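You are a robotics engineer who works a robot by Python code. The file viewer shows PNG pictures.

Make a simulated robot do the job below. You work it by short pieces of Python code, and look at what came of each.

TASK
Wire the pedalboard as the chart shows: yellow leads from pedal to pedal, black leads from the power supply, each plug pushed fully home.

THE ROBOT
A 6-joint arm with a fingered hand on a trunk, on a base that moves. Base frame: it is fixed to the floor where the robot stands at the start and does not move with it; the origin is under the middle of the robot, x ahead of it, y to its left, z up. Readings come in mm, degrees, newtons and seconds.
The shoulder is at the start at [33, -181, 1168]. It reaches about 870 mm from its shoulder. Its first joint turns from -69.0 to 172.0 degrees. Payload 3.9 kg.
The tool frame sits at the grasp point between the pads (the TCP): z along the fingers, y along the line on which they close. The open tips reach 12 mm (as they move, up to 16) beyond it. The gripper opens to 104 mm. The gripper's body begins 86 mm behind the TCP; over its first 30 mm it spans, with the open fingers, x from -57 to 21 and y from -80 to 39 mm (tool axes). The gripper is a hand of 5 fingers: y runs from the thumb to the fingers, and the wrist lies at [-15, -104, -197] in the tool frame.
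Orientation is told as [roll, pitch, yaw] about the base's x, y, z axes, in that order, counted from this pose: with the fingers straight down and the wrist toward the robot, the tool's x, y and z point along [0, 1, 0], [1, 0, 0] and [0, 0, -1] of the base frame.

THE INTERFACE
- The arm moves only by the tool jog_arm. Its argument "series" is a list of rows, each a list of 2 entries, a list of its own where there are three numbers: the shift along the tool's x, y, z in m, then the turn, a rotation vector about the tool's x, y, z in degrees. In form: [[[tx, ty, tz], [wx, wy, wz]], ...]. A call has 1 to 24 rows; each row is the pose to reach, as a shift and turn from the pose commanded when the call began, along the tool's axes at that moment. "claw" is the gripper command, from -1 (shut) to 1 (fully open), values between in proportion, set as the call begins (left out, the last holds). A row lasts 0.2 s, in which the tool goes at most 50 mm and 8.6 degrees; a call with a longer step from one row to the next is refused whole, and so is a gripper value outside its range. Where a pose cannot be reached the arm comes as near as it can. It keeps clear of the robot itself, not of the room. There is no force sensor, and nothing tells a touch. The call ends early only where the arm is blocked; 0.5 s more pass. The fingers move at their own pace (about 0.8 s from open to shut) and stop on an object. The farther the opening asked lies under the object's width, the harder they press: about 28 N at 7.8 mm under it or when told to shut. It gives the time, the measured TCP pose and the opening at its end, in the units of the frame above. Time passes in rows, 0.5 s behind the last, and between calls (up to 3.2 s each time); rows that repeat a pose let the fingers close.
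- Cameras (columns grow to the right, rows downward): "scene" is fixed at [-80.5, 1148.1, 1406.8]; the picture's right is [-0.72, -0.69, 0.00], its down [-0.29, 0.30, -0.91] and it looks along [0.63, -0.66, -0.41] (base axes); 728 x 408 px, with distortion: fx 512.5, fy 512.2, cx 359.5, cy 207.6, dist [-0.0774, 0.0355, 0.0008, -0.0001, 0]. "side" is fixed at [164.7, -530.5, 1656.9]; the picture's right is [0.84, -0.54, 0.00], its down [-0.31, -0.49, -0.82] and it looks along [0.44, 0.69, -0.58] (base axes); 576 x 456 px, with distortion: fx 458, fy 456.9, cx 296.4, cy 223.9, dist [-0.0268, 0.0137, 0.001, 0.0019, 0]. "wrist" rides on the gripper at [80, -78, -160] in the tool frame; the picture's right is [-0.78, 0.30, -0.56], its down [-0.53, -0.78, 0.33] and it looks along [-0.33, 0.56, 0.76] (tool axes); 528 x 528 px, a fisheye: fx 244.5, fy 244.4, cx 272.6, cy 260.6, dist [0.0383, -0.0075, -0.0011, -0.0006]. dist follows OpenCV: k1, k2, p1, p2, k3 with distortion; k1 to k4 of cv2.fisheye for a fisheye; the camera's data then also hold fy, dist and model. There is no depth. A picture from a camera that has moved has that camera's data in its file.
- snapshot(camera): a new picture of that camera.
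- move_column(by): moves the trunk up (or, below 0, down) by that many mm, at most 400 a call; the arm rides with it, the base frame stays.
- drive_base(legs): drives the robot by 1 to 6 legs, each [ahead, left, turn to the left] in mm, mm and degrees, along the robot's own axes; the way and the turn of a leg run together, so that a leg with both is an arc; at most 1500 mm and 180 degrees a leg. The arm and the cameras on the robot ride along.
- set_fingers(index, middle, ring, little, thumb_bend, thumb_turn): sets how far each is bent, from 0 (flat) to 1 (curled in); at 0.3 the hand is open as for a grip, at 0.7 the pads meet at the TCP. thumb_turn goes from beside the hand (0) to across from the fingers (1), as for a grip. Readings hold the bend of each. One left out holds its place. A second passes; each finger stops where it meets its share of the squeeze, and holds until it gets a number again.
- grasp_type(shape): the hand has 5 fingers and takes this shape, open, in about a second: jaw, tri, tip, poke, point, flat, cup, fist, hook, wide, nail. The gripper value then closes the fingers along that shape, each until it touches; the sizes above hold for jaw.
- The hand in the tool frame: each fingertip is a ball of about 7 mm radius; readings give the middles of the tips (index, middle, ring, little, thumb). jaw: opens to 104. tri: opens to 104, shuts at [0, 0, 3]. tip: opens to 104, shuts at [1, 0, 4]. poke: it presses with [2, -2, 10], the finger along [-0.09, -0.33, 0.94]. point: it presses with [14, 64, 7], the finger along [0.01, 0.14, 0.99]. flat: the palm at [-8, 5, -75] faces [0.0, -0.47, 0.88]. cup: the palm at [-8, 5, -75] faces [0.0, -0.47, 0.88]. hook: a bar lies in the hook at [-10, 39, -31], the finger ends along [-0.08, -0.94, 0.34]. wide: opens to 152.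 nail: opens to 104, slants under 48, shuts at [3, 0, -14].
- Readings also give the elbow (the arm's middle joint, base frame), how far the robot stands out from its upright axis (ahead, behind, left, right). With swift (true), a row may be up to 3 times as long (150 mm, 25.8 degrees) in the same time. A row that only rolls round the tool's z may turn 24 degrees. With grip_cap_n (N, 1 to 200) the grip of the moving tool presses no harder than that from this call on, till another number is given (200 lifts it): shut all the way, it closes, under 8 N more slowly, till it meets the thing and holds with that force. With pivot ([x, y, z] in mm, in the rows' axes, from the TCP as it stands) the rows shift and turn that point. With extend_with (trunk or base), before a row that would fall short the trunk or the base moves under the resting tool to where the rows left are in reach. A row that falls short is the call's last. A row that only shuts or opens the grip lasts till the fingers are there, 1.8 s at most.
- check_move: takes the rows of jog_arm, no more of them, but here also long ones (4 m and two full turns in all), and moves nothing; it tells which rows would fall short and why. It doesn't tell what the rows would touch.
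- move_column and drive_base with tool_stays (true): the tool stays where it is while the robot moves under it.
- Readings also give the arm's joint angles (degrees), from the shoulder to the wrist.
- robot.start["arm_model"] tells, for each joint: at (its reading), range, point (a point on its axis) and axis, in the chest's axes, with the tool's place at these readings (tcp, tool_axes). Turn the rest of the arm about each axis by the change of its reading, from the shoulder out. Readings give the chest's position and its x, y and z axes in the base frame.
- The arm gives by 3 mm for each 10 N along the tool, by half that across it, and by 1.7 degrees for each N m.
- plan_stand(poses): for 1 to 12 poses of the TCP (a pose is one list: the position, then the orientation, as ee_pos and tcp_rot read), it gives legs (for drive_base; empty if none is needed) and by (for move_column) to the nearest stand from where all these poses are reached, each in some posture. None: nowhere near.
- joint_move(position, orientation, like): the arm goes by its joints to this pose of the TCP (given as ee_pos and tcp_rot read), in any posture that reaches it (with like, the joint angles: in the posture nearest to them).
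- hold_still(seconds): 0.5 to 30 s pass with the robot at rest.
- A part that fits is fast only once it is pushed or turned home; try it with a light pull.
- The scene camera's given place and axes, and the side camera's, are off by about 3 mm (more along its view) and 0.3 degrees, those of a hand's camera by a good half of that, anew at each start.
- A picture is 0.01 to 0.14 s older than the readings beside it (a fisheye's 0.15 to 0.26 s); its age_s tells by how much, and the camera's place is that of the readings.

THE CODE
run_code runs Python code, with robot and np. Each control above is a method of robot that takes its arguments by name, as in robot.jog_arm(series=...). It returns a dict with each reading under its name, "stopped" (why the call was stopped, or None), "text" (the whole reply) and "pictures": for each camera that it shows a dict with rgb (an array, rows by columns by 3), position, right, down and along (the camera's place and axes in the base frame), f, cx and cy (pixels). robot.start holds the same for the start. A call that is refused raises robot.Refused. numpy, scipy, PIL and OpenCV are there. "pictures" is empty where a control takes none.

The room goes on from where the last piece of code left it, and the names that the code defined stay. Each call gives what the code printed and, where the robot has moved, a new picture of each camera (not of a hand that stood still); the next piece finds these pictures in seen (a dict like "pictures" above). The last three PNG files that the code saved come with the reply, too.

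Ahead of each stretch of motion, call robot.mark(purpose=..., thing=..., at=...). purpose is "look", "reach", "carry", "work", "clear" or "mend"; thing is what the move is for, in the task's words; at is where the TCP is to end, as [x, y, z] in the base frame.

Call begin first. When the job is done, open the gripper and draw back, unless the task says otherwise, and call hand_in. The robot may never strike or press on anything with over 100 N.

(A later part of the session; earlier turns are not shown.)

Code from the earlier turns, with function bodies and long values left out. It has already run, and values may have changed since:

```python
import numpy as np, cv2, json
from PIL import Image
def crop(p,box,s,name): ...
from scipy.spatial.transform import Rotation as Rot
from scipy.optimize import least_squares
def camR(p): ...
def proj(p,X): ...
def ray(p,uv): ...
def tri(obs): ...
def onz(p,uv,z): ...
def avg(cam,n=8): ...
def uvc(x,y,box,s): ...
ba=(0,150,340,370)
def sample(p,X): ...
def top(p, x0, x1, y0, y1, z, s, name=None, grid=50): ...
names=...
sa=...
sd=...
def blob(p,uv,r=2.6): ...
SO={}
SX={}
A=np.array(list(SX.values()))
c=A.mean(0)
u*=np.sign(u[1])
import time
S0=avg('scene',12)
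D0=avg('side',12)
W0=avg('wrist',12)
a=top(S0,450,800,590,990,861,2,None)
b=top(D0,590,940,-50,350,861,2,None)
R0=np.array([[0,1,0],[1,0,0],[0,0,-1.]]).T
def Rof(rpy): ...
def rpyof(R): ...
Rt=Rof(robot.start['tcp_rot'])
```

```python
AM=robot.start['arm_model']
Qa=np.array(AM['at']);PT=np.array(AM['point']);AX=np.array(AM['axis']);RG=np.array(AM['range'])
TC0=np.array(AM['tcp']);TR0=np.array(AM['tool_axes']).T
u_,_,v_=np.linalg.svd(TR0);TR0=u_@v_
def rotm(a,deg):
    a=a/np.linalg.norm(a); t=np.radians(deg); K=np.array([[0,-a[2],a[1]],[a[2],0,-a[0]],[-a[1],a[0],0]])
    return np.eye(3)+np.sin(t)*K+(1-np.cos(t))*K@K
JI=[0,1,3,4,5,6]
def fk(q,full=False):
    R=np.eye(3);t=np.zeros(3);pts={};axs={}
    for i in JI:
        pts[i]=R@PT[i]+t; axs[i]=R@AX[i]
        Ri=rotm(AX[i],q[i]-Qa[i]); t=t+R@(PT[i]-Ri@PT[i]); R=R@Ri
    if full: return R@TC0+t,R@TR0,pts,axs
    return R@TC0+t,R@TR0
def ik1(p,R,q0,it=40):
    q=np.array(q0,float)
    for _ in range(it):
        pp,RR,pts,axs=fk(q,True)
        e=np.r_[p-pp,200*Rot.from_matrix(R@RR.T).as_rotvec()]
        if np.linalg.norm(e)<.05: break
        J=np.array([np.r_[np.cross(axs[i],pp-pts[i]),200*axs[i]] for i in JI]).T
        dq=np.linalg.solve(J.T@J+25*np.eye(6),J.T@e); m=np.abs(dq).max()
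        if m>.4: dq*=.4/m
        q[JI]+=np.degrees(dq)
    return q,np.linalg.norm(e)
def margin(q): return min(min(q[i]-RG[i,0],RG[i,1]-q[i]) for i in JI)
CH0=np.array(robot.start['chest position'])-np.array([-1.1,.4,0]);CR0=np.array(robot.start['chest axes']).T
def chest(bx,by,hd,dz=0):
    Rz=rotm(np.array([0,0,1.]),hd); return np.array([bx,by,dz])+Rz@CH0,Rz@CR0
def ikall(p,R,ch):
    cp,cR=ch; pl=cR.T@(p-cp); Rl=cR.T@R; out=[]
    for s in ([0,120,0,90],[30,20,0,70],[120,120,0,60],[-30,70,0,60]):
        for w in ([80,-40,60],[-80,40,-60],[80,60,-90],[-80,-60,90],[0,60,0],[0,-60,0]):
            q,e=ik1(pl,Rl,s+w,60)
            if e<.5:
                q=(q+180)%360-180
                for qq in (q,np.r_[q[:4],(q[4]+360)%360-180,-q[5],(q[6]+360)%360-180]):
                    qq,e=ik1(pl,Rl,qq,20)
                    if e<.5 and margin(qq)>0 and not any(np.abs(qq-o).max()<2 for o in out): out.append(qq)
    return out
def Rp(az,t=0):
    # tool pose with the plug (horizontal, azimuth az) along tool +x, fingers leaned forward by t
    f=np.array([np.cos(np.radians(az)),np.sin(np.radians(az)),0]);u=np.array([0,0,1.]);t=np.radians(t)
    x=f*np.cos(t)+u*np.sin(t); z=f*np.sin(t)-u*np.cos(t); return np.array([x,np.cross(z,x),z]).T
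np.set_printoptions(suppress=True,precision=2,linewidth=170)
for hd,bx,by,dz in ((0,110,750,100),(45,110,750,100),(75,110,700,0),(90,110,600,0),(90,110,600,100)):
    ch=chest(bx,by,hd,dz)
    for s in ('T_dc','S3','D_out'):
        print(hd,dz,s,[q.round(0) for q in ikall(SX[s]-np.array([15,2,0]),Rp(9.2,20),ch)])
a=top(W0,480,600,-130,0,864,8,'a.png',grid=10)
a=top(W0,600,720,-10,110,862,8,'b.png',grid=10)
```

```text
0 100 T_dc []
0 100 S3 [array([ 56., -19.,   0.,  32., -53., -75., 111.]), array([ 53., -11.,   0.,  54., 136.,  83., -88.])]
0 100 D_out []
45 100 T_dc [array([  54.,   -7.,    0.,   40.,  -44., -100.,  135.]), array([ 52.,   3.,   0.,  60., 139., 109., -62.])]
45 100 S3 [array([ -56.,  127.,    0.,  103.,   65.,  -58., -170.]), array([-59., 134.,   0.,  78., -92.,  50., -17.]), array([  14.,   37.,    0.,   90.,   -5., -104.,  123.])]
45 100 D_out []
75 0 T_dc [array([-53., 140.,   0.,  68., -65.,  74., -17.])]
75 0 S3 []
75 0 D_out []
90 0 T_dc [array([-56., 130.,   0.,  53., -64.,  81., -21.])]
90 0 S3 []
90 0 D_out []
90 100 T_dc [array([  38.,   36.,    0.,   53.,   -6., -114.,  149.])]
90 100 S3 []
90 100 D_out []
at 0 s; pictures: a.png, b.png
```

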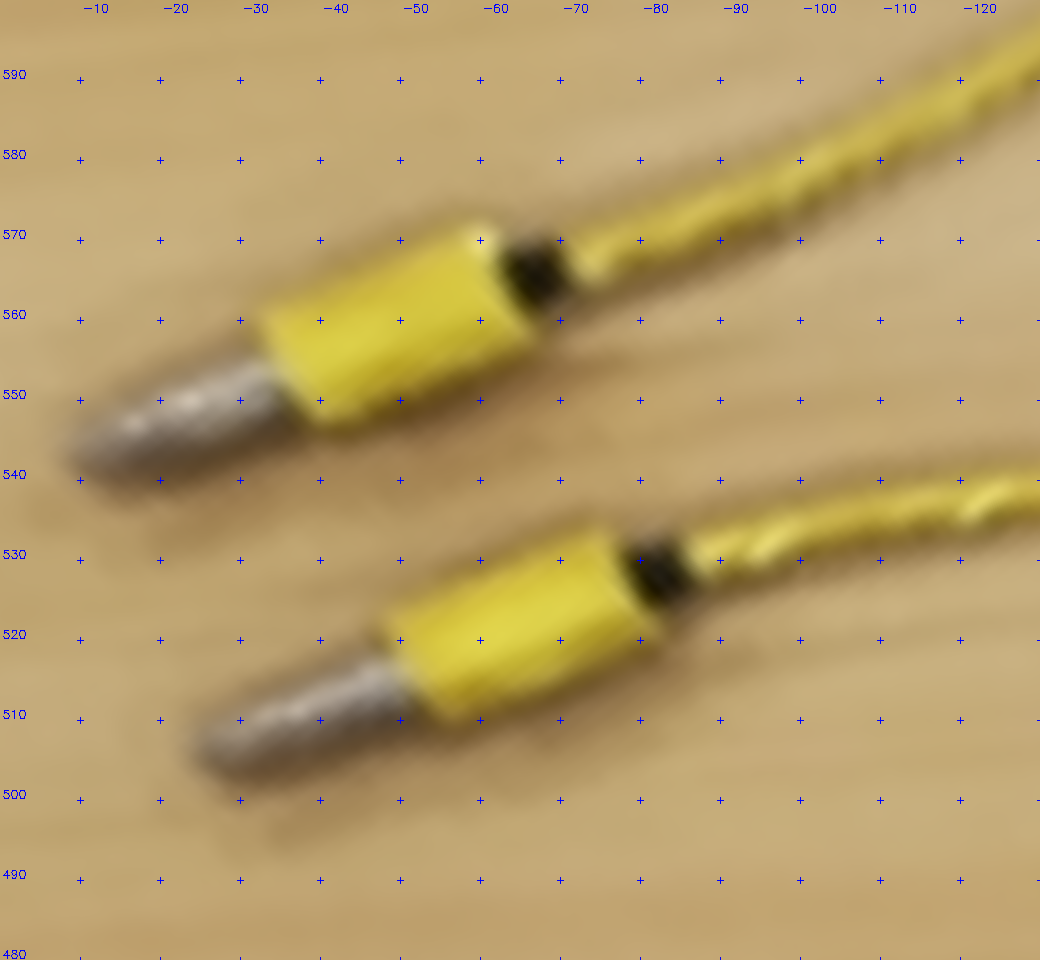

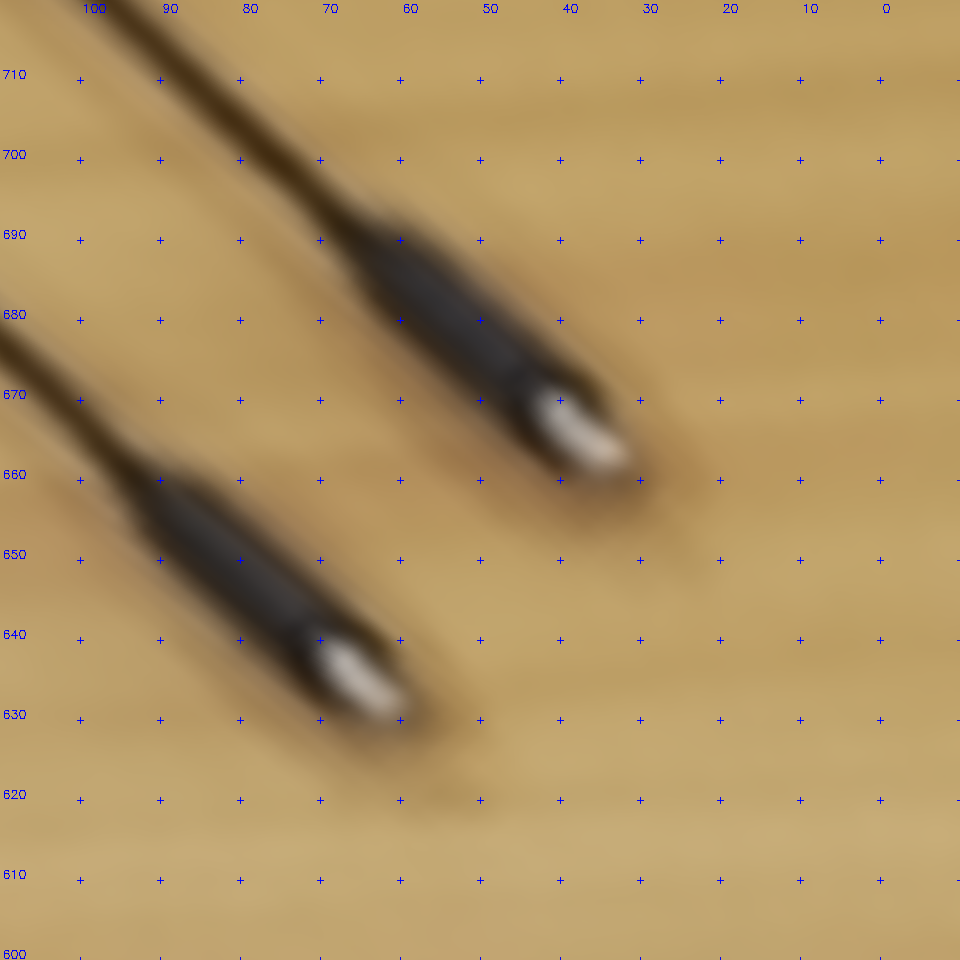

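```python
crop(S0,(270,160,620,408),4,'a.png')
crop(D0,(90,150,380,456),4,'b.png')
g=W0['f32']; crop(np.clip((g/255)**.6*255,0,255).astype(np.uint8),(0,180,260,500),4,'c.png')
try:
    import numba; print('numba')
except Exception as e: print(e)
import os; print(os.cpu_count())
```

```text
No module named 'numba'
2
at 0 s; pictures: a.png, b.png, c.png
```

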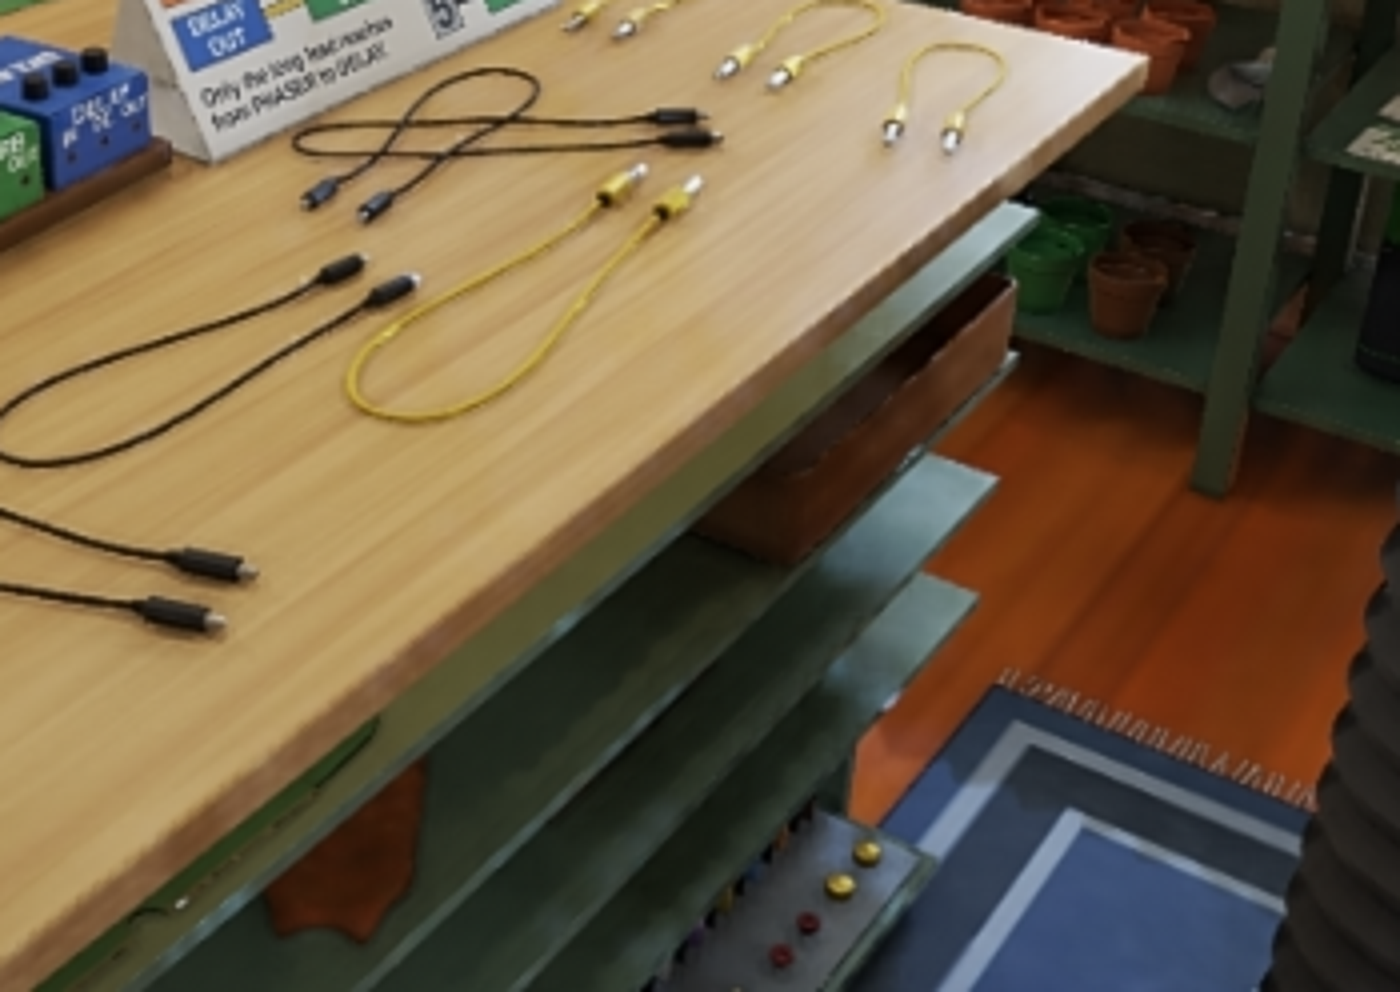

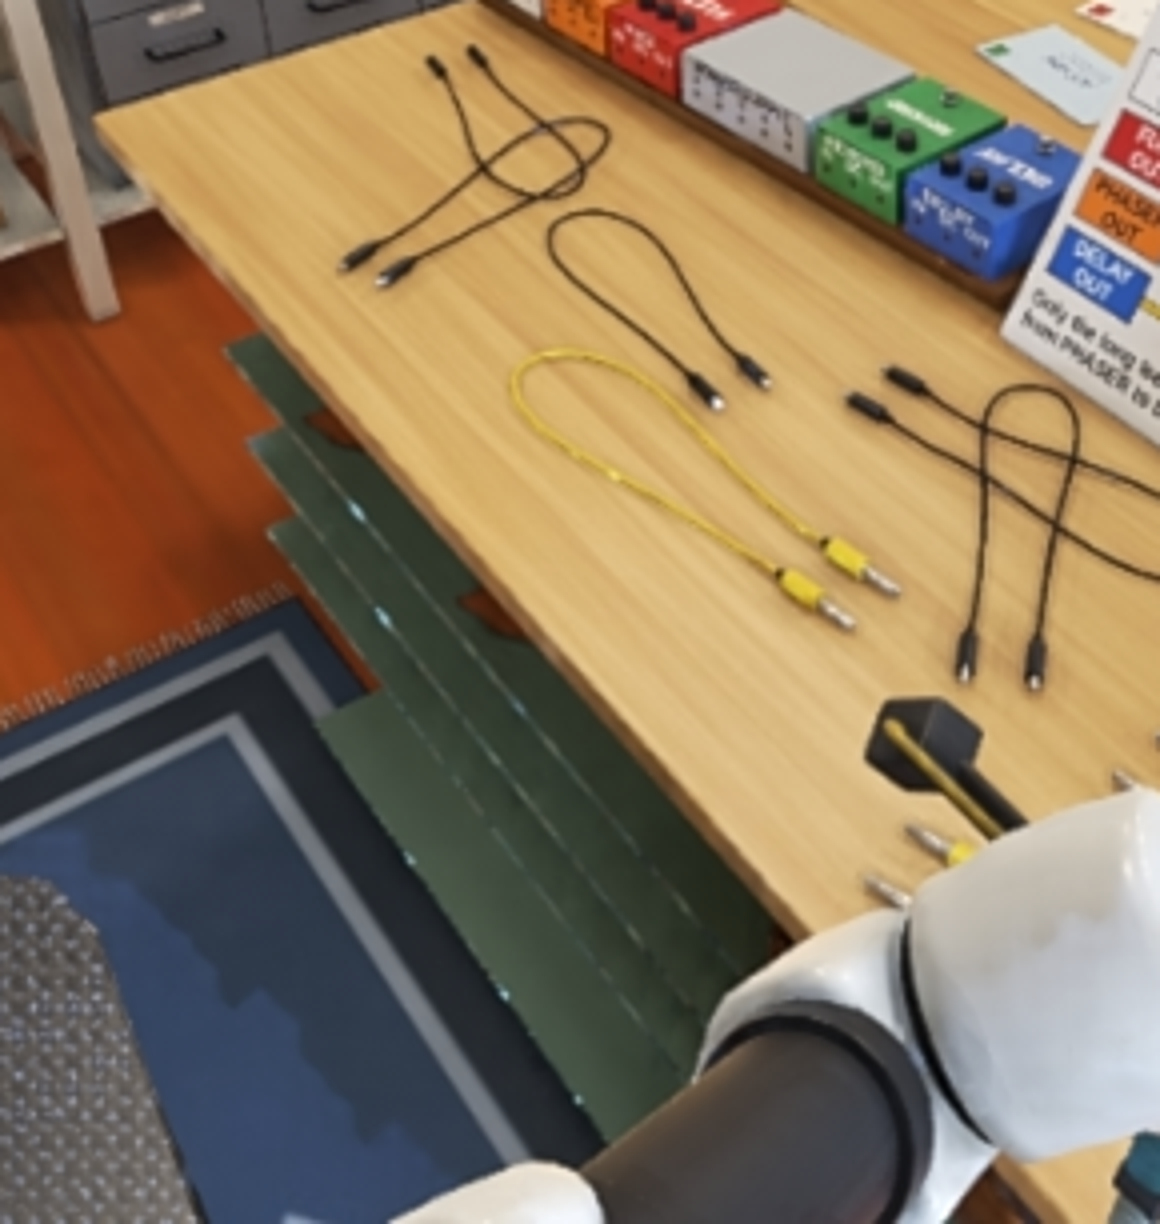

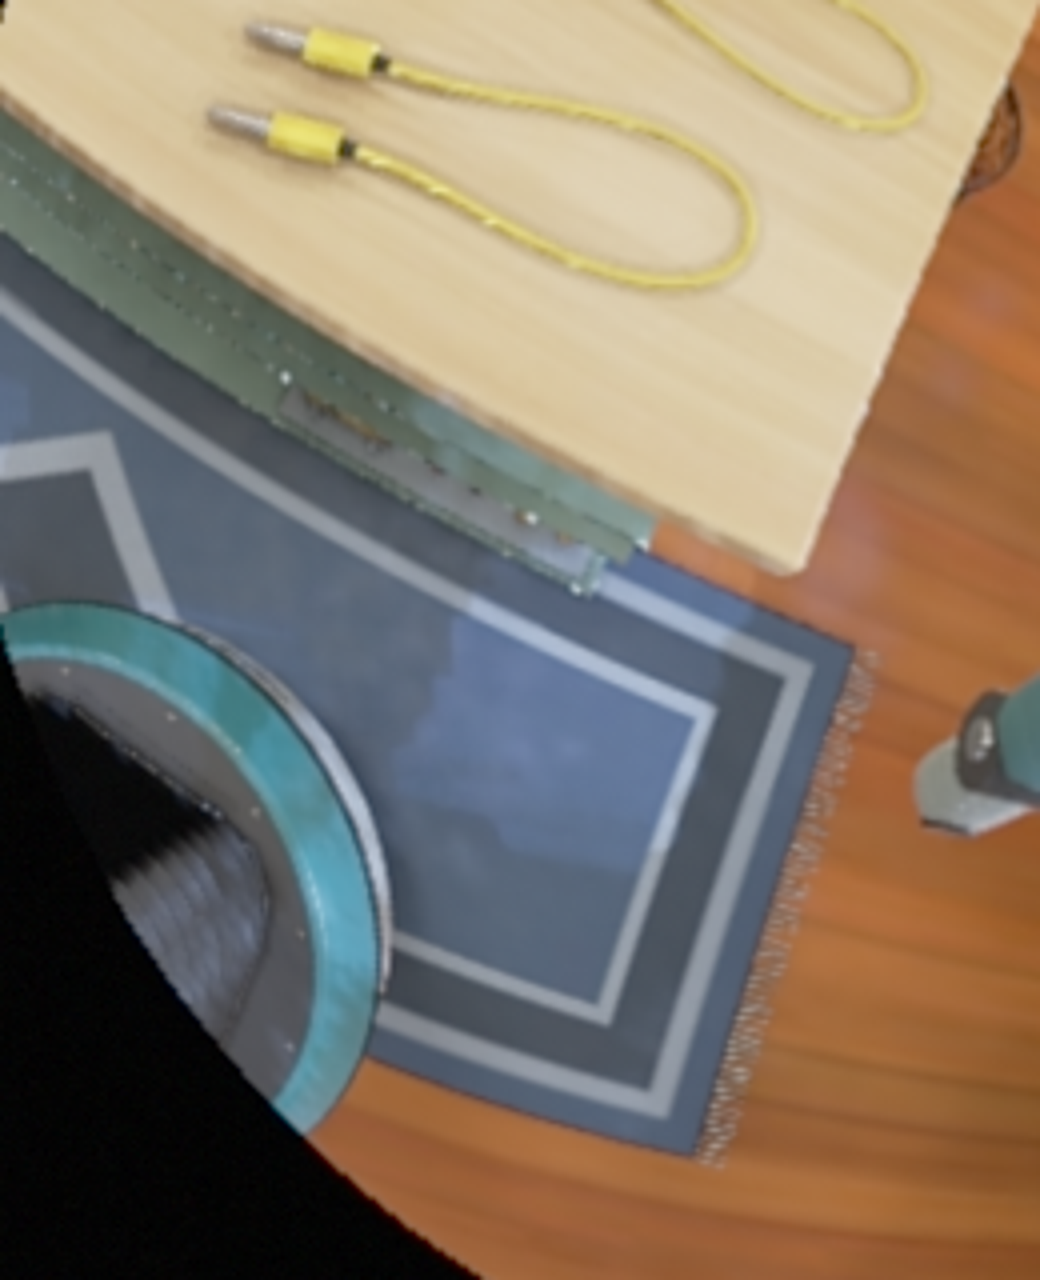

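```python
b1=(270,160);b2=(90,150);b3=(0,180)
print('table corner',tri([(S0,uvc(1148,57,b1,4)),(W0,uvc(804,566,b3,4))]))
print('drawer corner',tri([(S0,uvc(938,860,b1,4)),(W0,uvc(588,596,b3,4))]))
for uv in ((1039,210),(1019,356),(999,478),(979,594)):
    for w in ((655,522),(645,545),(630,560)):
        print('shelf',uv,w,tri([(S0,uvc(*uv,b1,4)),(W0,uvc(*w,b3,4))]))
for uv in ((95,120),(780,915)): print('edge',onz(D0,uvc(*uv,b2,4),857))
for z in (200,250,300): print('drawer L',onz(D0,uvc(317,722,b2,4),z),onz(D0,uvc(590,1120,b2,4),z))
for z in (100,150,200,250):print('base rim',[onz(W0,uvc(*uv,b3,4),z)[:2] for uv in ((180,622),(330,760),(392,920),(370,1050))])
```

```text
table corner (array([ 489.56, -322.23,  857.66]), [array([-0.96, -0.28]), array([-0.31,  1.88])])
drawer corner (array([ 542.22, -290.26,   47.33]), [array([-0.62, -0.2 ]), array([-0.06,  0.5 ])])
shelf (1039, 210) (655, 522) (array([ 518.45, -267.64,  731.46]), [array([3.82, 1.4 ]), array([ 1.3 , -5.97])])
shelf (1039, 210) (645, 545) (array([ 511.36, -266.65,  732.25]), [array([5.81, 1.94]), array([ 1.78, -9.07])])
shelf (1039, 210) (630, 560) (array([ 504.53, -261.92,  734.97]), [array([7.28, 2.26]), array([  2.07, -11.38])])
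shelf (1019, 356) (655, 522) (array([ 536.52, -280.73,  594.41]), [array([-0.34, -0.1 ]), array([-0.05,  0.44])])
shelf (1019, 356) (645, 545) (array([ 527.75, -279.86,  594.92]), [array([2.01, 0.75]), array([ 0.58, -2.59])])
shelf (1019, 356) (630, 560) (array([ 519.16, -274.03,  598.59]), [array([3.74, 1.29]), array([ 0.96, -4.84])])
shelf (999, 478) (655, 522) (array([ 553.99, -291.96,  469.39]), [array([-3.44, -1.41]), array([-0.89,  3.91])])
shelf (999, 478) (645, 545) (array([ 543.73, -291.27,  469.61]), [array([-0.81, -0.28]), array([-0.15,  0.91])])
shelf (999, 478) (630, 560) (array([ 533.52, -284.47,  474.31]), [array([1.15, 0.45]), array([ 0.3, -1.3])])
shelf (979, 594) (655, 522) (array([ 572.09, -303.11,  340.88]), [array([-6.27, -2.77]), array([-1.58,  6.37])])
shelf (979, 594) (645, 545) (array([ 560.34, -302.69,  340.65]), [array([-3.38, -1.35]), array([-0.74,  3.41])])
shelf (979, 594) (630, 560) (array([ 548.48, -294.93,  346.53]), [array([-1.22, -0.43]), array([-0.22,  1.23])])
edge [370.82 998.73 857.  ]
edge [455.72 -27.12 857.  ]
drawer L [409.86 844.77 200.  ] [453.12 297.72 200.  ]
drawer L [401.44 797.57 250.  ] [443.23 269.3  250.  ]
drawer L [393.03 750.38 300.  ] [433.33 240.87 300.  ]
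base rim [array([270.55,  82.37]), array([ 239.87, -126.26]), array([ 121.41, -253.09]), array([ -25.22, -283.57])]
base rim [array([276.04,  68.13]), array([ 246.72, -131.24]), array([ 133.52, -252.44]), array([  -6.6 , -281.57])]
base rim [array([281.52,  53.88]), array([ 253.57, -136.22]), array([ 145.62, -251.78]), array([  12.02, -279.56])]
base rim [array([287.01,  39.64]), array([ 260.41, -141.2 ]), array([ 157.73, -251.13]), array([  30.64, -277.55])]
at 0 s; pictures: none, as the robot has not moved
```

```python
AXn={i:AX[i]/np.linalg.norm(AX[i]) for i in JI}
KK={i:np.array([[0,-a[2],a[1]],[a[2],0,-a[0]],[-a[1],a[0],0]]) for i,a in AXn.items()}
def fkb(Q):
    n=len(Q);R=np.tile(np.eye(3),(n,1,1));t=np.zeros((n,3));pts=[];axs=[]
    for i in JI:
        pts.append(R@PT[i]+t);axs.append(R@AXn[i])
        a=np.radians(Q[:,i]-Qa[i])[:,None,None];Ri=np.eye(3)+np.sin(a)*KK[i]+(1-np.cos(a))*(KK[i]@KK[i])
        t=t+np.einsum('nij,nj->ni',R,PT[i]-Ri@PT[i]);R=R@Ri
    return R@TC0+t,R@TR0,np.stack(pts,1),np.stack(axs,1)
def ikb(P,R,Q0,it=25):
    Q=np.array(Q0,float)
    for k in range(it+1):
        pp,RR,pts,axs=fkb(Q)
        e=np.concatenate([P-pp,200*Rot.from_matrix(R@RR.transpose(0,2,1)).as_rotvec()],1)
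        J=np.concatenate([np.cross(axs,pp[:,None]-pts),200*axs],2)
        en=np.linalg.norm(e,axis=1)
        if k==it or en.max()<.05: break
        dq=np.linalg.solve(J@J.transpose(0,2,1)+25*np.eye(6),(J@e[...,None]))[...,0]
        m=np.abs(dq).max(1,keepdims=True);dq*=np.minimum(1,.4/np.maximum(m,1e-9));Q[:,JI]+=np.degrees(dq)
    return Q,en,J,pts
def marb(Q): return np.minimum(Q[:,JI]-RG[JI,0],RG[JI,1]-Q[:,JI]).min(1)
def chb(B):
    Rz=Rot.from_euler('z',B[:,2:3],degrees=True).as_matrix()
    return np.stack([B[:,0],B[:,1],B[:,3]],1)+Rz@CH0,Rz@CR0
def locb(B,p,R):
    cp,cR=chb(B); return np.einsum('nji,nj->ni',cR,p-cp),cR.transpose(0,2,1)@R
def bline(y): return 487-(y+322)*.088-275
SEEDS=[s+w for s in ([-30,125,0,90],[20,30,0,70]) for w in ([80,-50,170],[80,-50,60],[70,-50,-150],[-80,60,-20],[-80,60,-110],[-30,-90,120],[140,90,-70])]
def solveall(B,p,R):
    n=len(B);Bs=np.repeat(B,len(SEEDS),0);Q0=np.tile(np.array(SEEDS,float),(n,1))
    P,RR=locb(Bs,p,R);Q,e,J,pts=ikb(P,RR,Q0,30);Q=(Q+180)%360-180
    ok=(e<.5)&(marb(Q)>0);sv=np.linalg.svd(J[ok],compute_uv=False)[:,-1]
    Bs,Q=Bs[ok],Q[ok];_,ix=np.unique(np.c_[Bs,np.round(Q/3)],axis=0,return_index=True)
    return Bs[ix],Q[ix],sv[ix]
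t0=time.time()
for tilt in (0,20):
  for s in ('S3',):
    p=SX[s]-np.array([15,2,0])
    B=np.array([[bline(y),y,h,dz] for y in np.arange(200,1101,50) for h in range(0,91,15) for dz in (-100,0,90,170)])
    Bs,Q,sv=solveall(B,p,Rp(9.2,tilt));m=marb(Q)
    for fam,sel in (('up,q6<0',(Q[:,1]>85)&(Q[:,5]<0)),('up,q6>0',(Q[:,1]>85)&(Q[:,5]>0)),('dn,q6<0',(Q[:,1]<85)&(Q[:,5]<0)),('dn,q6>0',(Q[:,1]<85)&(Q[:,5]>0))):
        i=np.where(sel)[0];i=i[np.argsort(-np.minimum(m[i],sv[i]/2))][:6]
        print(tilt,s,fam,sel.sum())
        for j in i: print('    ',Bs[j].round(0),Q[j].round(0),round(m[j]),round(sv[j]))
print(time.time()-t0)
```

```text
0 S3 up,q6<0 58
     [ 113.  800.   45. -100.] [-18. 118.   0.  98.  89. -90. 140.] 25 50
     [113. 800.  45.   0.] [-35. 120.   0.  97.  88. -76. 148.] 24 51
     [  91. 1050.   30. -100.] [-35. 123.   0.  71.  93. -69. 110.] 24 43
     [  96. 1000.   30. -100.] [-34. 127.   0.  78.  94. -70. 117.] 20 49
     [104. 900.  45.  90.] [-47. 108.   0.  87.  77. -65. 143.] 19 39
     [ 131.  600.   60. -100.] [-23. 127.   0.  99. 104. -90. 154.] 18 59
0 S3 up,q6>0 68
     [126. 650.  60.   0.] [-33. 115.   0.  76. -86.  84. -45.] 31 55
     [ 113.  800.   45. -100.] [-23. 121.   0.  73. -87.  87. -63.] 26 64
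     [113. 800.  45.   0.] [-39. 122.   0.  72. -83.  73. -57.] 25 64
     [140. 500.  75.   0.] [-33. 112.   0.  70. -82.  89. -38.] 26 50
     [109. 850.  45.   0.] [-32. 113.   0.  70. -93.  77. -61.] 34 49
     [153. 350.  90.   0.] [-42. 112.   0.  54. -71.  91. -40.] 24 46
0 S3 dn,q6<0 114
     [104. 900.  30. 170.] [ 39.  27.   0.  47. -15. -88.  95.] 27 59
     [104. 900.  15.  90.] [ 57.  10.   0.  38. -31. -89.  88.] 26 52
     [100. 950.  30. 170.] [ 39.  31.   0.  43. -12. -83.  93.] 32 51
     [109. 850.  30. 170.] [ 41.  22.   0.  49. -19. -91.  98.] 24 63
     [  96. 1000.   30.   90.] [ 39.  40.   0.  53.  -5. -92.  86.] 23 54
     [  96. 1000.   15.    0.] [ 64.  21.   0.  40. -26. -92.  76.] 23 51
0 S3 dn,q6>0 87
     [118. 750.  60. 170.] [  -4.   69.    0.   67. -138.   93.  -58.] 22 49
     [104. 900.  45.  90.] [   9.   72.    0.   66. -144.   95.  -77.] 20 44
     [131. 600.  75. 170.] [ -10.   72.    0.   66. -127.   95.  -45.] 20 42
     [113. 800.  60. 170.] [ -17.   76.    0.   64. -126.   83.  -57.] 32 36
     [144. 450.  90. 170.] [  -6.   71.    0.   55. -125.   98.  -42.] 17 40
     [100. 950.  45.  90.] [   1.   78.    0.   60. -135.   86.  -79.] 29 34
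20 S3 up,q6<0 42
     [ 100.  950.   30. -100.] [-18. 112.   0. 101.  64. -75. 145.] 27 51
     [  96. 1000.   30.    0.] [-33. 107.   0.  94.  56. -62. 150.] 22 50
     [  91. 1050.   30.    0.] [-29. 101.   0.  87.  54. -61. 141.] 31 38
     [ 104.  900.   30. -100.] [-24. 123.   0. 105.  71. -71. 154.] 18 61
     [  96. 1000.   30. -100.] [-11. 102.   0.  96.  57. -79. 135.] 36 36
     [  87. 1100.   30.    0.] [-28.  97.   0.  80.  55. -57. 133.] 38 30
20 S3 up,q6>0 75
     [  96. 1000.   30.    0.] [ -37.  117.    0.   70. -101.   52.  -53.] 29 54
     [ 100.  950.   30. -100.] [-22. 121.   0.  77. -99.  65. -56.] 26 63
     [ 118.  750.   45. -100.] [-18. 122.   0.  91. -99.  80. -35.] 25 64
     [ 131.  600.   60. -100.] [-16. 120.   0.  91. -97.  90. -24.] 25 61
     [144. 450.  75.   0.] [-39. 123.   0.  80. -86.  79. -12.] 24 69
     [  96. 1000.   30. -100.] [ -17.  113.    0.   73. -104.   66.  -64.] 34 48
20 S3 dn,q6<0 185
     [100. 950.  30. 170.] [ 19.  35.   0.  67.  -7. -76. 111.] 39 83
     [  96. 1000.   15.   90.] [ 41.  23.   0.  60. -18. -77.  93.] 38 84
     [  96. 1000.   30.  170.] [ 18.  40.   0.  63.  -2. -71. 110.] 44 75
     [100. 950.  15. 170.] [ 40.  16.   0.  50. -26. -68. 102.] 39 75
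     [  91. 1050.   15.   90.] [ 43.  28.   0.  54. -13. -72.  91.] 43 74
     [104. 900.  30. 170.] [ 22.  29.   0.  70. -13. -80. 112.] 35 89
20 S3 dn,q6>0 133
     [122. 700.  15. 170.] [ 43.  -0.   0.  61. 141.  85. -79.] 23 76
     [100. 950.  45. 170.] [ -16.   75.    0.   68. -141.   63.  -50.] 23 48
     [135. 550.  30. 170.] [ 46.   0.   0.  57. 139.  93. -67.] 22 66
     [  96. 1000.   45.  170.] [ -23.   78.    0.   61. -134.   54.  -53.] 30 41
     [131. 600.  30. 170.] [ 40.   6.   0.  66. 143.  95. -71.] 20 83
     [109. 850.   0. 170.] [ 51.  -0.   0.  46. 144.  71. -87.] 20 54
7.636373996734619
at 0 s; pictures: none, as the robot has not moved
```

```python
def azmap(p,tilt,hd,dz,offs=np.arange(-600,601,100)):
    B=np.array([[bline(p[1]+o),p[1]+o,hd,dz] for o in offs]); rows={}
    for az in range(0,360,30):
        Bs,Q,sv=solveall(B,np.array(p,float),Rp(az,tilt));m=marb(Q)
        for b,q,s_,m_ in zip(Bs,Q,sv,m):
            if m_>6 and s_>15:
                c=('N' if q[5]<0 else 'P') if q[1]>70 else ('n' if q[5]<0 else 'p')
                rows.setdefault((az,int(round(b[1]-p[1]))),set()).add(c)
    print('p',p,'tilt',tilt,'hd',hd,'dz',dz); print('off  '+''.join('%5d'%a for a in range(0,360,30)))
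    for o in offs: print('%5d'%o+''.join('%5s'%''.join(sorted(rows.get((az,o),'.'))) for az in range(0,360,30)))
for hd in (30,60,90):
    azmap((630,600,863),0,hd,50)
azmap((630,600,863),0,60,170)
```

```text
p (630, 600, 863) tilt 0 hd 30 dz 50
off      0   30   60   90  120  150  180  210  240  270  300  330
 -600    .    .    .    .    .    .    .    .    .    .    .    .
 -500    .    .    .    .    .    .    .    .    .    .    .    .
 -400    .    .    .    .    .    .    .    p    .    .    .    .
 -300    .    .    .    .    .    .    p    p    p    .    .    .
 -200    .    .    .    .    .    .   np    p    .    .    .    .
 -100    .    .    p    .    .   np   np    p    .    .    .    .
    0    .    n    n    n  Nnp   np   np   Pp    .    .    .    .
  100    .    .    n  Nnp  NPn    .  NPp  Pnp    P    .    .    .
  200    .    P  NPn    .    .    .    .  NPp    P    P    P    P
  300   NP    .    .    .    .    .    .   NP    P    P    P    P
  400    .    .    .    .    .    .    .   NP    .    .    P   NP
  500    .    .    .    .    .    .    .    .    .    .    .    P
  600    .    .    .    .    .    .    .    .    .    .    .   NP
p (630, 600, 863) tilt 0 hd 60 dz 50
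off      0   30   60   90  120  150  180  210  240  270  300  330
 -600    .    .    .    .    .    n    .    .    .    .    .    .
 -500    .    .    .    p    n    n   np   np    .    .    .    .
 -400    .    .    n   np    n    n   np   np    p    .    .    .
 -300    .    .    n    n    n    n   np   np    p    .    .    .
 -200    .    .    .    n  Nnp  Nnp NPnp NPnp  Pnp    .    .    .
 -100    .    .    .   Pn    .    .    .    .  NPp    P    P    P
    0   NP    P    .    .    .    .    .    .    .    .   NP   NP
  100    .    .    .    .    .    .    .    .    .    .    .    .
  200    .    .    .    .    .    .    .    .    .    .    .    .
  300    .    .    .    .    .    .    .    .    .    .    .    .
  400    .    .    .    .    .    .    .    .    .    .    .    .
  500    .    .    .    .    .    .    .    .    .    .    .    .
  600    .    .    .    .    .    .    .    .    .    .    .    .
p (630, 600, 863) tilt 0 hd 90 dz 50
off      0   30   60   90  120  150  180  210  240  270  300  330
 -600    .    .    .    n    n    n   np   np    .    .    .    .
 -500    .    .    .    n   Nn NPnp   Nn NPnp   np    p    .    .
 -400    .    .    .   NP  NPn    .    .    .  NPp   np    .    .
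 -300    P    P    P    .    .    .    .    .    .    .   NP   NP
 -200    .    .    .    .    .    .    .    .    .    .    .    .
 -100    .    .    .    .    .    .    .    .    .    .    .    .
    0    .    .    .    .    .    .    .    .    .    .    .    .
  100    .    .    .    .    .    .    .    .    .    .    .    .
  200    .    .    .    .    .    .    .    .    .    .    .    .
  300    .    .    .    .    .    .    .    .    .    .    .    .
  400    .    .    .    .    .    .    .    .    .    .    .    .
  500    .    .    .    .    .    .    .    .    .    .    .    .
  600    .    .    .    .    .    .    .    .    .    .    .    .
p (630, 600, 863) tilt 0 hd 60 dz 170
off      0   30   60   90  120  150  180  210  240  270  300  330
 -600    .    .    .    .    .    .    .    .    .    .    .    .
 -500    .    .    .    p   np    n   np    .    .    .    .    .
 -400    .    .   np   np    n    n   np   np    n    .    .    .
 -300    .    n   np   np    n    n   np   np   np    p    .    .
 -200    .    .    n    n    n    n   np   np   np    .    .    .
 -100    .    .    n    n    n   Pn   np   np   np    p    .    .
    0    .    .    n    n    .    .    .    .   Np   np    .    .
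  100    P   Pn    .    .    .    .    .    .    .    P   Np   np
  200    .    .    .    .    .    .    .    .    .    .    .    .
  300    .    .    .    .    .    .    .    .    .    .    .    .
  400    .    .    .    .    .    .    .    .    .    .    .    .
  500    .    .    .    .    .    .    .    .    .    .    .    .
  600    p    .    .    .    .    .    .    .    .    .    .    .
at 0 s; pictures: none, as the robot has not moved
```

```python
LAST={}
def show(r,keys=('time','stopped','ee_pos','tcp_rot','width','joint angles','robot x, y, heading')):
    LAST.clear();LAST.update(r); print({k:r.get(k) for k in keys})
robot.mark(purpose='reach',thing='black lead plug',at=[472,-317,1068])
r=robot.grasp_type(shape='nail'); print(r['text']); show(r)
for hd in (0,15,30,45):
    azmap((630,600,863),15,hd,170,np.arange(-400,601,100))
```

```text
time: 0.9
ee_pos: [472.2, -316.8, 1067.9]
tcp_rot: [-0.2, -0.3, 0.9]
width: 103.4
shape: nail
bend: [0.31, 0.9, 0.92, 0.92, 0.3, 0.97]
fingertips: [[0.6, 57.9, 2.5], [-9.5, -3.4, -41.5], [-25.8, -8.0, -49.6], [-36.0, -10.7, -55.3], [0.1, -59.1, 2.4]]
joint angles: [-8.5, 136.1, 0.0, 126.5, 80.1, -26.8, 63.9]
elbow: [120.3, -411.1, 1393.2]
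trunk travel left (down, up): [-275.0, 182.0]
robot x, y, heading: [-1.1, 0.4, 0.3]
stands out: [540.0, 289.0, 284.0, 494.0]
chest position: [-27.6, -3.0, 1174.4]
chest axes: [[0.9976, 0.0002, -0.0697], [0.0, 1.0, 0.0032], [0.0697, -0.0032, 0.9976]]
{'time': 0.9, 'stopped': None, 'ee_pos': [472.2, -316.8, 1067.9], 'tcp_rot': [-0.2, -0.3, 0.9], 'width': 103.4, 'joint angles': [-8.5, 136.1, 0.0, 126.5, 80.1, -26.8, 63.9], 'robot x, y, heading': [-1.1, 0.4, 0.3]}
p (630, 600, 863) tilt 15 hd 0 dz 170
off      0   30   60   90  120  150  180  210  240  270  300  330
 -400    .    .    .    .    .    .    .    .    .    .    .    .
 -300    .    .    .    .    .    .    .    .    .    .    .    .
 -200    .    .    .    .    .    .    .    .    .    .    .    .
 -100    .    .    .    .    .    p    p    .    .    .    .    .
    0    .    .    .    .    p   np   np    .    .    .    .    .
  100    .    p    .    n   np   np   np    .    .    .    .    .
  200    p   np    n    n   np   np   np    .    .    .    n   np
  300   np    n   np    n   np   np    .    .    .    .    n   np
  400    n    n   np   np   np    .    .    .    .    .    p   np
  500    n    n    n   np    .    .    .    .    .    .    .    n
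  600    n   np    .    .    .    .    .    .    .    .    .    .
p (630, 600, 863) tilt 15 hd 15 dz 170
off      0   30   60   90  120  150  180  210  240  270  300  330
 -400    .    .    .    .    .    .    .    .    .    .    .    .
 -300    .    .    .    .    .    .    .    .    .    .    .    .
 -200    .    .    .    .    .    p    p    .    .    .    .    .
 -100    .    .    .    .    .   np   np   np    .    .    .    .
    0    .    p    .    n   np   np   np    p    .    .    .    .
  100   np   np    n   np   np   np   np    p    .    .    .    n
  200   np    n    n   np   np   np   np    p    .    .    .    n
  300    n    n   np    n   np   np   np    .    .    .    .    n
  400    n    n   np   np   np    .    .    .    .    .    n    n
  500    n   np    n   np    .    .    .    .    .    .    .    n
  600    n   np   np    .    .    .    .    .    .    .    .    n
p (630, 600, 863) tilt 15 hd 30 dz 170
off      0   30   60   90  120  150  180  210  240  270  300  330
 -400    .    .    .    .    .    .    .    .    .    .    .    .
 -300    .    .    .    .    .    p   np    .    .    .    .    .
 -200    .    .    .    .    .   np   np   np    .    .    .    .
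 -100    p    p    p    n    n   np   np    p    .    .    .    .
    0    n   np    n    n    n   np   np    p    .    .    .    .
  100    n    n    n   np    n   np   np    p    .    .    .    .
  200    n    n    n   Pn   np   np   np    p    .    .    .    .
  300    n    n    .    .    P   Np   np    p    .    .    .    .
  400   Pn    .    .    .   Np    n    .    .    .    p    p   np
  500   Pn    .    .    p    .    .    .    .    .    .   np   np
  600   Pn   Pn   Np    .    .    .    .    .    .    .    .   np
p (630, 600, 863) tilt 15 hd 45 dz 170
off      0   30   60   90  120  150  180  210  240  270  300  330
 -400    .    .    .    p    .   np   np    .    .    .    .    .
 -300    p    p    p    .    n   np   np   np    .    .    .    .
 -200    .    p    p    n   np   np   np   np    p    .    .    .
 -100    .   np    n    n   np   np   np   np    .    .    .    .
    0    .    n    n    n   np   np   np   np    .    .    .    .
  100    .    n    n    n    .    .   Np   np    .    .    .    .
  200   np   Pn    .    .    .    .   Np   np   np    .    .    .
  300    .    .    .    .    .    .   Np   np   np   np   np    P
  400    .    .    .    .    .    N    .    .    .   np    P    .
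  500    .    .    .    N    .    .    .    .    .    .    P    .
  600    .    .    .    .    .    .    .    .    .    .    .   NP
at 1 s; pictures: scene, wrist, side
```

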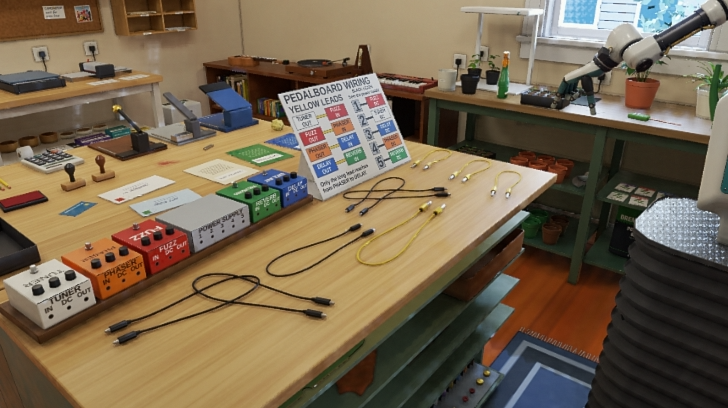

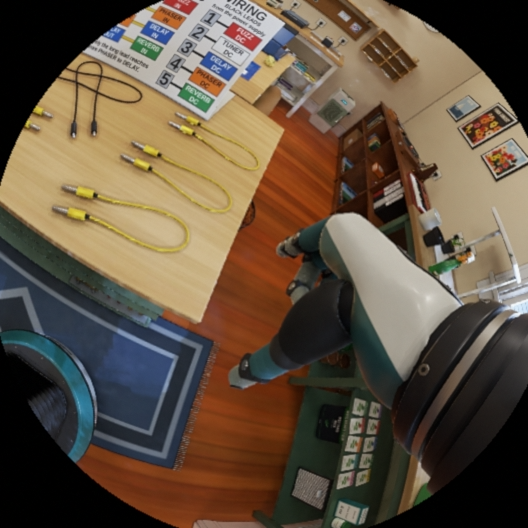

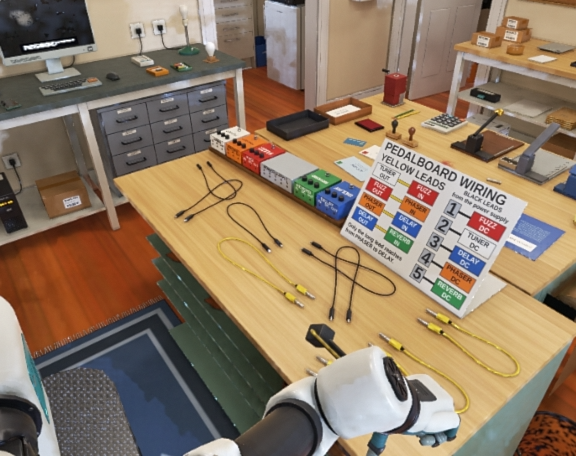

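```python
GP=np.array([3,0,-12.])   # pinch point in the tool frame (nail shape)
def tcp_for(g,R): return np.array(g,float)-R@GP
def score(Q,e,J):
    sv=np.linalg.svd(J,compute_uv=False)[:,-1]
    return np.where(e<.5,np.minimum(marb(Q),sv/2),-99)
def cands(y0,y1,hds,dzs,backs=(0,),step=50):
    return np.array([[bline(y)-bk,y,h,dz] for y in np.arange(y0,y1+1,step) for h in hds for dz in dzs for bk in backs],float)
def bestst(g,az,tilt,B,n=3,fam='n'):
    R=Rp(az,tilt);Bs,Q,sv=solveall(B,tcp_for(g,R),R);sc=np.minimum(marb(Q),sv/2)
    sel=np.where((Q[:,1]<80)&((Q[:,5]<0) if fam=='n' else (Q[:,5]>0)))[0];sel=sel[np.argsort(-sc[sel])][:n]
    return [(Bs[i],Q[i],sc[i]) for i in sel]
for tilt in (0,25):
  for nm,g,az in (('T_dc',SX['T_dc']-[15,2,0],9),('D_out',SX['D_out']-[15,2,0],9),('A2',(665,930,863),90),('B1',(497,665,863),200),('C1',(677,365,863),-90),('YL',(588,165,863),-80),('E',(672,35,863),225)):
    for dz in (60,170):
        B=cands(g[1]-400,g[1]+500,(0,15,30,45,60),(dz,),(0,120),75)
        for b,q,s in bestst(g,az,tilt,B,1): print(tilt,nm,dz,b.round(0),q.round(0),round(s))
```

```text
0 T_dc 60 [  60. 1402.   15.   60.] [ 56.  26.   0.  39. -20. -83.  78.] 24
0 T_dc 170 [  67. 1327.   30.  170.] [ 30.  35.   0.  52.  -6. -84.  94.] 29
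0 D_out 60 [121. 712.  30.  60.] [ 45.  38.   0.  49.  -9. -92.  85.] 23
0 D_out 170 [128. 637.  45. 170.] [ 19.  46.   0.  56.   9. -88. 105.] 25
0 A2 60 [ -42. 1205.   15.   60.] [ 38.  25.   0.  71.  18. -68.   7.] 45
0 A2 170 [-23. 980.  45. 170.] [  5.  35.   0.  84.   7. -59.  50.] 48
0 B1 60 [ 27. 415.  60.  60.] [ 11.  35.   0. 113.  60. -84. -32.] 31
0 B1 170 [ 27. 415.  60. 170.] [  9.  26.   0.  98.  53. -76. -47.] 39
0 C1 60 [154. 340.  60.  60.] [  -6.   74.    0.  101.  107.  -95. -110.] 17
0 C1 170 [147. 415.  60. 170.] [ -12.   63.    0.   88.   94.  -93. -126.] 22
0 YL 60 [ 51. 140.  60.  60.] [   3.   65.    0.   98.   98. -110. -116.] 5
0 YL 170 [152. 365.  45. 170.] [ -27.   68.    0.  105.   88.  -91. -135.] 18
0 E 60 [ 196. -140.   60.   60.] [  5.  54.   0. 111.  86. -82. -57.] 27
0 E 170 [ 196. -140.   60.  170.] [  6.  38.   0.  96.  73. -83. -71.] 32
25 T_dc 60 [  60. 1402.   15.   60.] [ 33.  32.   0.  69.  -8. -75.  95.] 40
25 T_dc 170 [  67. 1327.   30.  170.] [  9.  40.   0.  73.  -4. -70. 120.] 43
25 D_out 60 [121. 712.  15.  60.] [ 43.  21.   0.  60. -20. -75.  96.] 40
25 D_out 170 [128. 637.  30. 170.] [ 23.  29.   0.  63. -15. -71. 116.] 43
25 A2 60 [  4. 680.  60.  60.] [ 15.  30.   0.  94.   6. -67.  73.] 48
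25 A2 170 [ 97. 980.  30. 170.] [ -3.  23.   0. 102.  18. -49.  45.] 42
25 B1 60 [ 21. 490.  60.  60.] [  9.  52.   0. 100.  94. -85. -31.] 30
25 B1 170 [141. 490.  60. 170.] [ -4.  31.   0. 108.  72. -81. -33.] 34
25 C1 60 [114. 790.  45.  60.] [ -22.   80.    0.   67.   85. -104. -151.] 7
25 C1 170 [127. 640.  60. 170.] [ -30.   69.    0.   73.   89.  -94. -135.] 17
25 YL 60 [165. 215.  60.  60.] [ -19.   75.    0.  123.   99. -104.  -88.] 11
25 YL 170 [ 25. 440.  60. 170.] [ -29.   68.    0.   75.   81.  -95. -140.] 17
25 E 60 [183.  10.  60.  60.] [-12.  77.   0.  98. 119. -84. -67.] 16
25 E 170 [176.  85.  60. 170.] [-13.  62.   0.  83. 104. -88. -82.] 24
at 1 s; pictures: none, as the robot has not moved
```

```python
PS=[s+w for s in ([-30,125,0,80],[-10,70,0,75]) for w in ([-90,80,-40],[-100,80,-130],[-80,90,60],[-90,90,130])]
def solveP(B,p,R):
    n=len(B);Bs=np.repeat(B,len(PS),0);Q0=np.tile(np.array(PS,float),(n,1))
    P,RR=locb(Bs,p,R);Q,e,J,pts=ikb(P,RR,Q0,25);Q=(Q+180)%360-180
    sc=score(Q,e,J);sc[Q[:,5]<0]=-99;sc[Q[:,4]>0]=-99
    sc=sc.reshape(n,-1);i=sc.argmax(1);return Q.reshape(n,-1,7)[np.arange(n),i],sc.max(1)
KEY=(('T_dc',SX['T_dc']-[15,2,0],9),('D_out',SX['D_out']-[15,2,0],9),('A2',(665,930,863),90),('Y1',(808,-97,863),100),('Y3',(518,-70,863),112),('B1',(497,665,863),200),('C1',(677,365,863),-90),('YL',(588,165,863),-80),('E',(672,35,863),225))
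t0=time.time()
for tilt in (0,22):
  for dz in (0,90,170):
    for hd in (30,45,60):
      out=[]
      for nm,g,az in KEY:
        B=cands(g[1]-400,g[1]+500,(hd,),(dz,),(0,100,200),50);R=Rp(az,tilt)
        Q,sc=solveP(B,tcp_for(g,R),R);i=sc.argmax()
        out.append('%s %3d(%4d,%3d)'%(nm,sc[i],B[i,1]-g[1],bline(B[i,1])-B[i,0]))
      print(tilt,dz,hd,' '.join(out))
print(time.time()-t0)
```

```text
0 0 30 T_dc  17( 350,  0) D_out   6( 300,  0) A2  22( 150,100) Y1  23( 150,  0) Y3  25(  50,200) B1  26(   0,  0) C1  10( 250,  0) YL  25( 200,  0) E  24( 200,  0)
0 0 45 T_dc  24( 150,  0) D_out  23( 200,  0) A2  22( 100,200) Y1  25(  50,100) Y3  20( -50,200) B1  31(-100,100) C1  23( 100,  0) YL  27(  50,  0) E  22( -50,  0)
0 0 60 T_dc  29(   0,  0) D_out  24(   0,  0) A2  21(-100,200) Y1  21(-100,100) Y3  16(-150,200) B1  33(-250,100) C1  22( -50,  0) YL  26( -50,100) E  24(-200,  0)
0 90 30 T_dc   0( 300,  0) D_out  -8( 200,  0) A2  20( 200,  0) Y1  18( 350,100) Y3  22( 100,200) B1  31( 100,100) C1   0( 400,  0) YL  14( 400,  0) E  17(-150,100)
0 90 45 T_dc  19( 250,  0) D_out  18( 350,  0) A2  22( 100,100) Y1  22(  50,  0) Y3  15(   0,200) B1  37(-100,100) C1  11( 300,  0) YL  11( 300,100) E  25(   0,  0)
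0 90 60 T_dc  19( 150,100) D_out  17( 100,  0) A2  23( -50,200) Y1  21( -50,100) Y3  11(-100,200) B1  42(-250,100) C1  14(   0,  0) YL  12(   0,  0) E  32(-150,  0)
0 170 30 T_dc  -8( 400,  0) D_out -25( 200,  0) A2  23( 250,  0) Y1  22( 400,  0) Y3  14( 450,200) B1  40(  50,  0) C1   4( 300,  0) YL  14( 500,  0) E  21(-200,  0)
0 170 45 T_dc  23( 350,  0) D_out   7( 350,  0) A2  24( 150,100) Y1  19( 100,  0) Y3   9(  50,200) B1  43( -50,100) C1  11( 300,  0) YL  21( 200,  0) E  30(  50,  0)
0 170 60 T_dc  19( 100,  0) D_out  23( 150,  0) A2  22(   0,200) Y1  22(   0,100) Y3   1(-100,200) B1  43(-250,100) C1  21( 100,  0) YL  24(  50,  0) E  37(-150,  0)
22 0 30 T_dc  25( 350,  0) D_out  20( 400,  0) A2  28(  50,100) Y1  24(   0,  0) Y3  24(   0,200) B1  22( 100,  0) C1   4( 300,  0) YL  26( 300,  0) E   7( 200,  0)
22 0 45 T_dc  23( 200,100) D_out  26( 150,  0) A2  30( -50,200) Y1  29(-100,  0) Y3  25(-150,200) B1  23(   0,100) C1  20( 200,  0) YL  23( 200,100) E  23( 100,  0)
22 0 60 T_dc  23(   0,100) D_out  26(   0,  0) A2  29(-150,200) Y1  32(-200,100) Y3  21(-250,200) B1  26(-200,100) C1  19(   0,  0) YL  25(   0,  0) E  21(-100,  0)
22 90 30 T_dc  22( 500,  0) D_out   7( 500,  0) A2  25( 100,  0) Y1  19( 250,100) Y3  23(   0,100) B1  23( 150,  0) C1  -3( 400,  0) YL  14( 500,  0) E   8(-200,  0)
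22 90 45 T_dc  20( 350,100) D_out  18( 250,  0) A2  25(   0,100) Y1  27( -50,  0) Y3  25(-100,200) B1  29( -50,  0) C1  10( 450,  0) YL  13( 400,100) E  10( 250,  0)
22 90 60 T_dc  18( 100,100) D_out  20(  50,  0) A2  27(-150,200) Y1  27(-200,100) Y3  15(-200,200) B1  33(-200,  0) C1   7( 450,  0) YL  10( 300,200) E  18(   0,  0)
22 170 30 T_dc  10( 500,  0) D_out  -2( 450,  0) A2  22( 100,  0) Y1  26( 250,  0) Y3  24( 250,200) B1  23(-200,100) C1  -3( 250,  0) YL  15( 500,  0) E  10(-100,  0)
22 170 45 T_dc  19( 300,  0) D_out  24( 400,  0) A2  22(   0,100) Y1  24( -50,  0) Y3  23(-100,200) B1  35(   0,  0) C1  10( 350,  0) YL  19( 350,  0) E  14(-200,  0)
22 170 60 T_dc  24( 200,100) D_out  21( 150,  0) A2  21(-150,200) Y1  23(-200,100) Y3  10(-150,200) B1  43(-150,  0) C1  19( 250,  0) YL  22( 150,  0) E  24(  50,  0)
38.082512855529785
at 1 s; pictures: none, as the robot has not moved
```

```python
w=seen['wrist'];Rt=Rof(LAST['tcp_rot'])
print(w['position'],W0['position'],Rt.T@(w['position']-LAST['ee_pos']),Rot.from_matrix(camR(w).T@camR(W0)).as_rotvec(degrees=True))
print(np.round(camR(w)@Rt,4).tolist())
def interp(p0,R0_,p1,R1_,n):
    rv=Rot.from_matrix(R1_@R0_.T).as_rotvec()
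    return [(p0+(p1-p0)*s,Rot.from_rotvec(rv*s).as_matrix()@R0_) for s in np.linspace(0,1,n+1)[1:]]
def track(B,Q,poses):
    sc=np.full(len(B),99.)
    for p,R in poses:
        P,RR=locb(B,p,R);Qn,e,J,pts=ikb(P,RR,Q,8);s=score(Qn,e,J);s[np.abs(Qn-Q).max(1)>40]=-99;sc=np.minimum(sc,s);Q=Qn
    return Q,sc
FD=np.array([np.cos(np.radians(9.25)),np.sin(np.radians(9.25)),0]);LD=np.array([-FD[1],FD[0],0]);UP=np.array([0,0,1.])
def azpath(g0,az0,g1,az1,tilt,n):
    return [(tcp_for(np.array(g0)*(1-s)+np.array(g1)*s,Rp(az0+(az1-az0)*s,tilt)),Rp(az0+(az1-az0)*s,tilt)) for s in np.linspace(0,1,n+1)[1:]]
def onestand(g,az,sock,tilt,B,lift=70,n=5):
    g=np.array(g,float);R=Rp(az,tilt);Q,s0=solveP(B,tcp_for(g,R),R);k=s0>3;B,Q,s0=B[k],Q[k],s0[k]
    X=SX[sock];ps=azpath(g,az,g+UP*lift,az,tilt,1)+azpath(g+UP*lift,az,X-70*FD+UP*25,9.25,tilt,10)+azpath(X-70*FD+UP*25,9.25,X-12*FD,9.25,tilt,2)
    Q1,s1=track(B,Q,ps);s=np.minimum(s0,s1)
    return [(B[i],Q[i],Q1[i],s[i]) for i in np.argsort(-s)[:n]]
for tilt in (0,22):
    B=cands(600,1200,(40,50,60,70),(0,),(0,50,100,150),40)
    for b,q,q1,s in onestand((665,930,863),90,'T_dc',tilt,B): print(tilt,b.round(0),q.round(0),q1.round(0),round(s))
```

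```text
[ 394.3 -236.7 1227.7] [ 394.1 -238.4 1226.1] [  80.75  -75.79 -160.48] [-0.24  0.    0.01]
[[-0.7763, 0.2956, -0.5568], [-0.534, -0.7775, 0.332], [-0.3348, 0.5551, 0.7615]]
0 [ 70. 720.  70.   0.] [ -34.  123.    0.  103. -117.   53.  -61.] [-70. 143.   0.  36. -42.  87. -54.] -4
0 [ 74. 680.  70.   0.] [ -42.  135.    0.   98. -107.   45.  -58.] [-82. 148.   0.  15. -34.  96. -59.] -16
0 [ 13. 800.  60.   0.] [ -37.  126.    0.   96. -114.   43.  -72.] [-82. 148.   0.  14. -36.  91. -68.] -16
0 [124. 680.  70.   0.] [  14.   56.    0.  113. -157.  106. -102.] [  58.   33.    0.   56. -197.  133.  -69.] -33
0 [ 63. 800.  60.   0.] [   4.   72.    0.  110. -144.   88. -102.] [  56.   34.    0.   59. -198.  128.  -79.] -34
22 [ -54. 1000.   40.    0.] [   6.   70.    0.   79. -113.   45. -142.] [  57.   30.    0.   57. -202.   98.  -80.] -38
22 [ -1. 960.  40.   0.] [   0.   74.    0.   94. -122.   46. -122.] [  50.   26.    0.   73. -204.  108.  -79.] -40
22 [-44. 880.  50.   0.] [   2.   75.    0.   87. -124.   47. -117.] [  59.   30.    0.   53. -205.  102.  -73.] -41
22 [-51. 960.  40.   0.] [  14.   63.    0.   81. -123.   53. -139.] [  60.   25.    0.   53. -207.   97.  -78.] -43
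22 [ 10. 840.  50.   0.] [   3.   71.    0.   99. -135.   57. -106.] [  54.   25.    0.   66. -208.  111.  -72.] -45
at 1 s; pictures: none, as the robot has not moved
```

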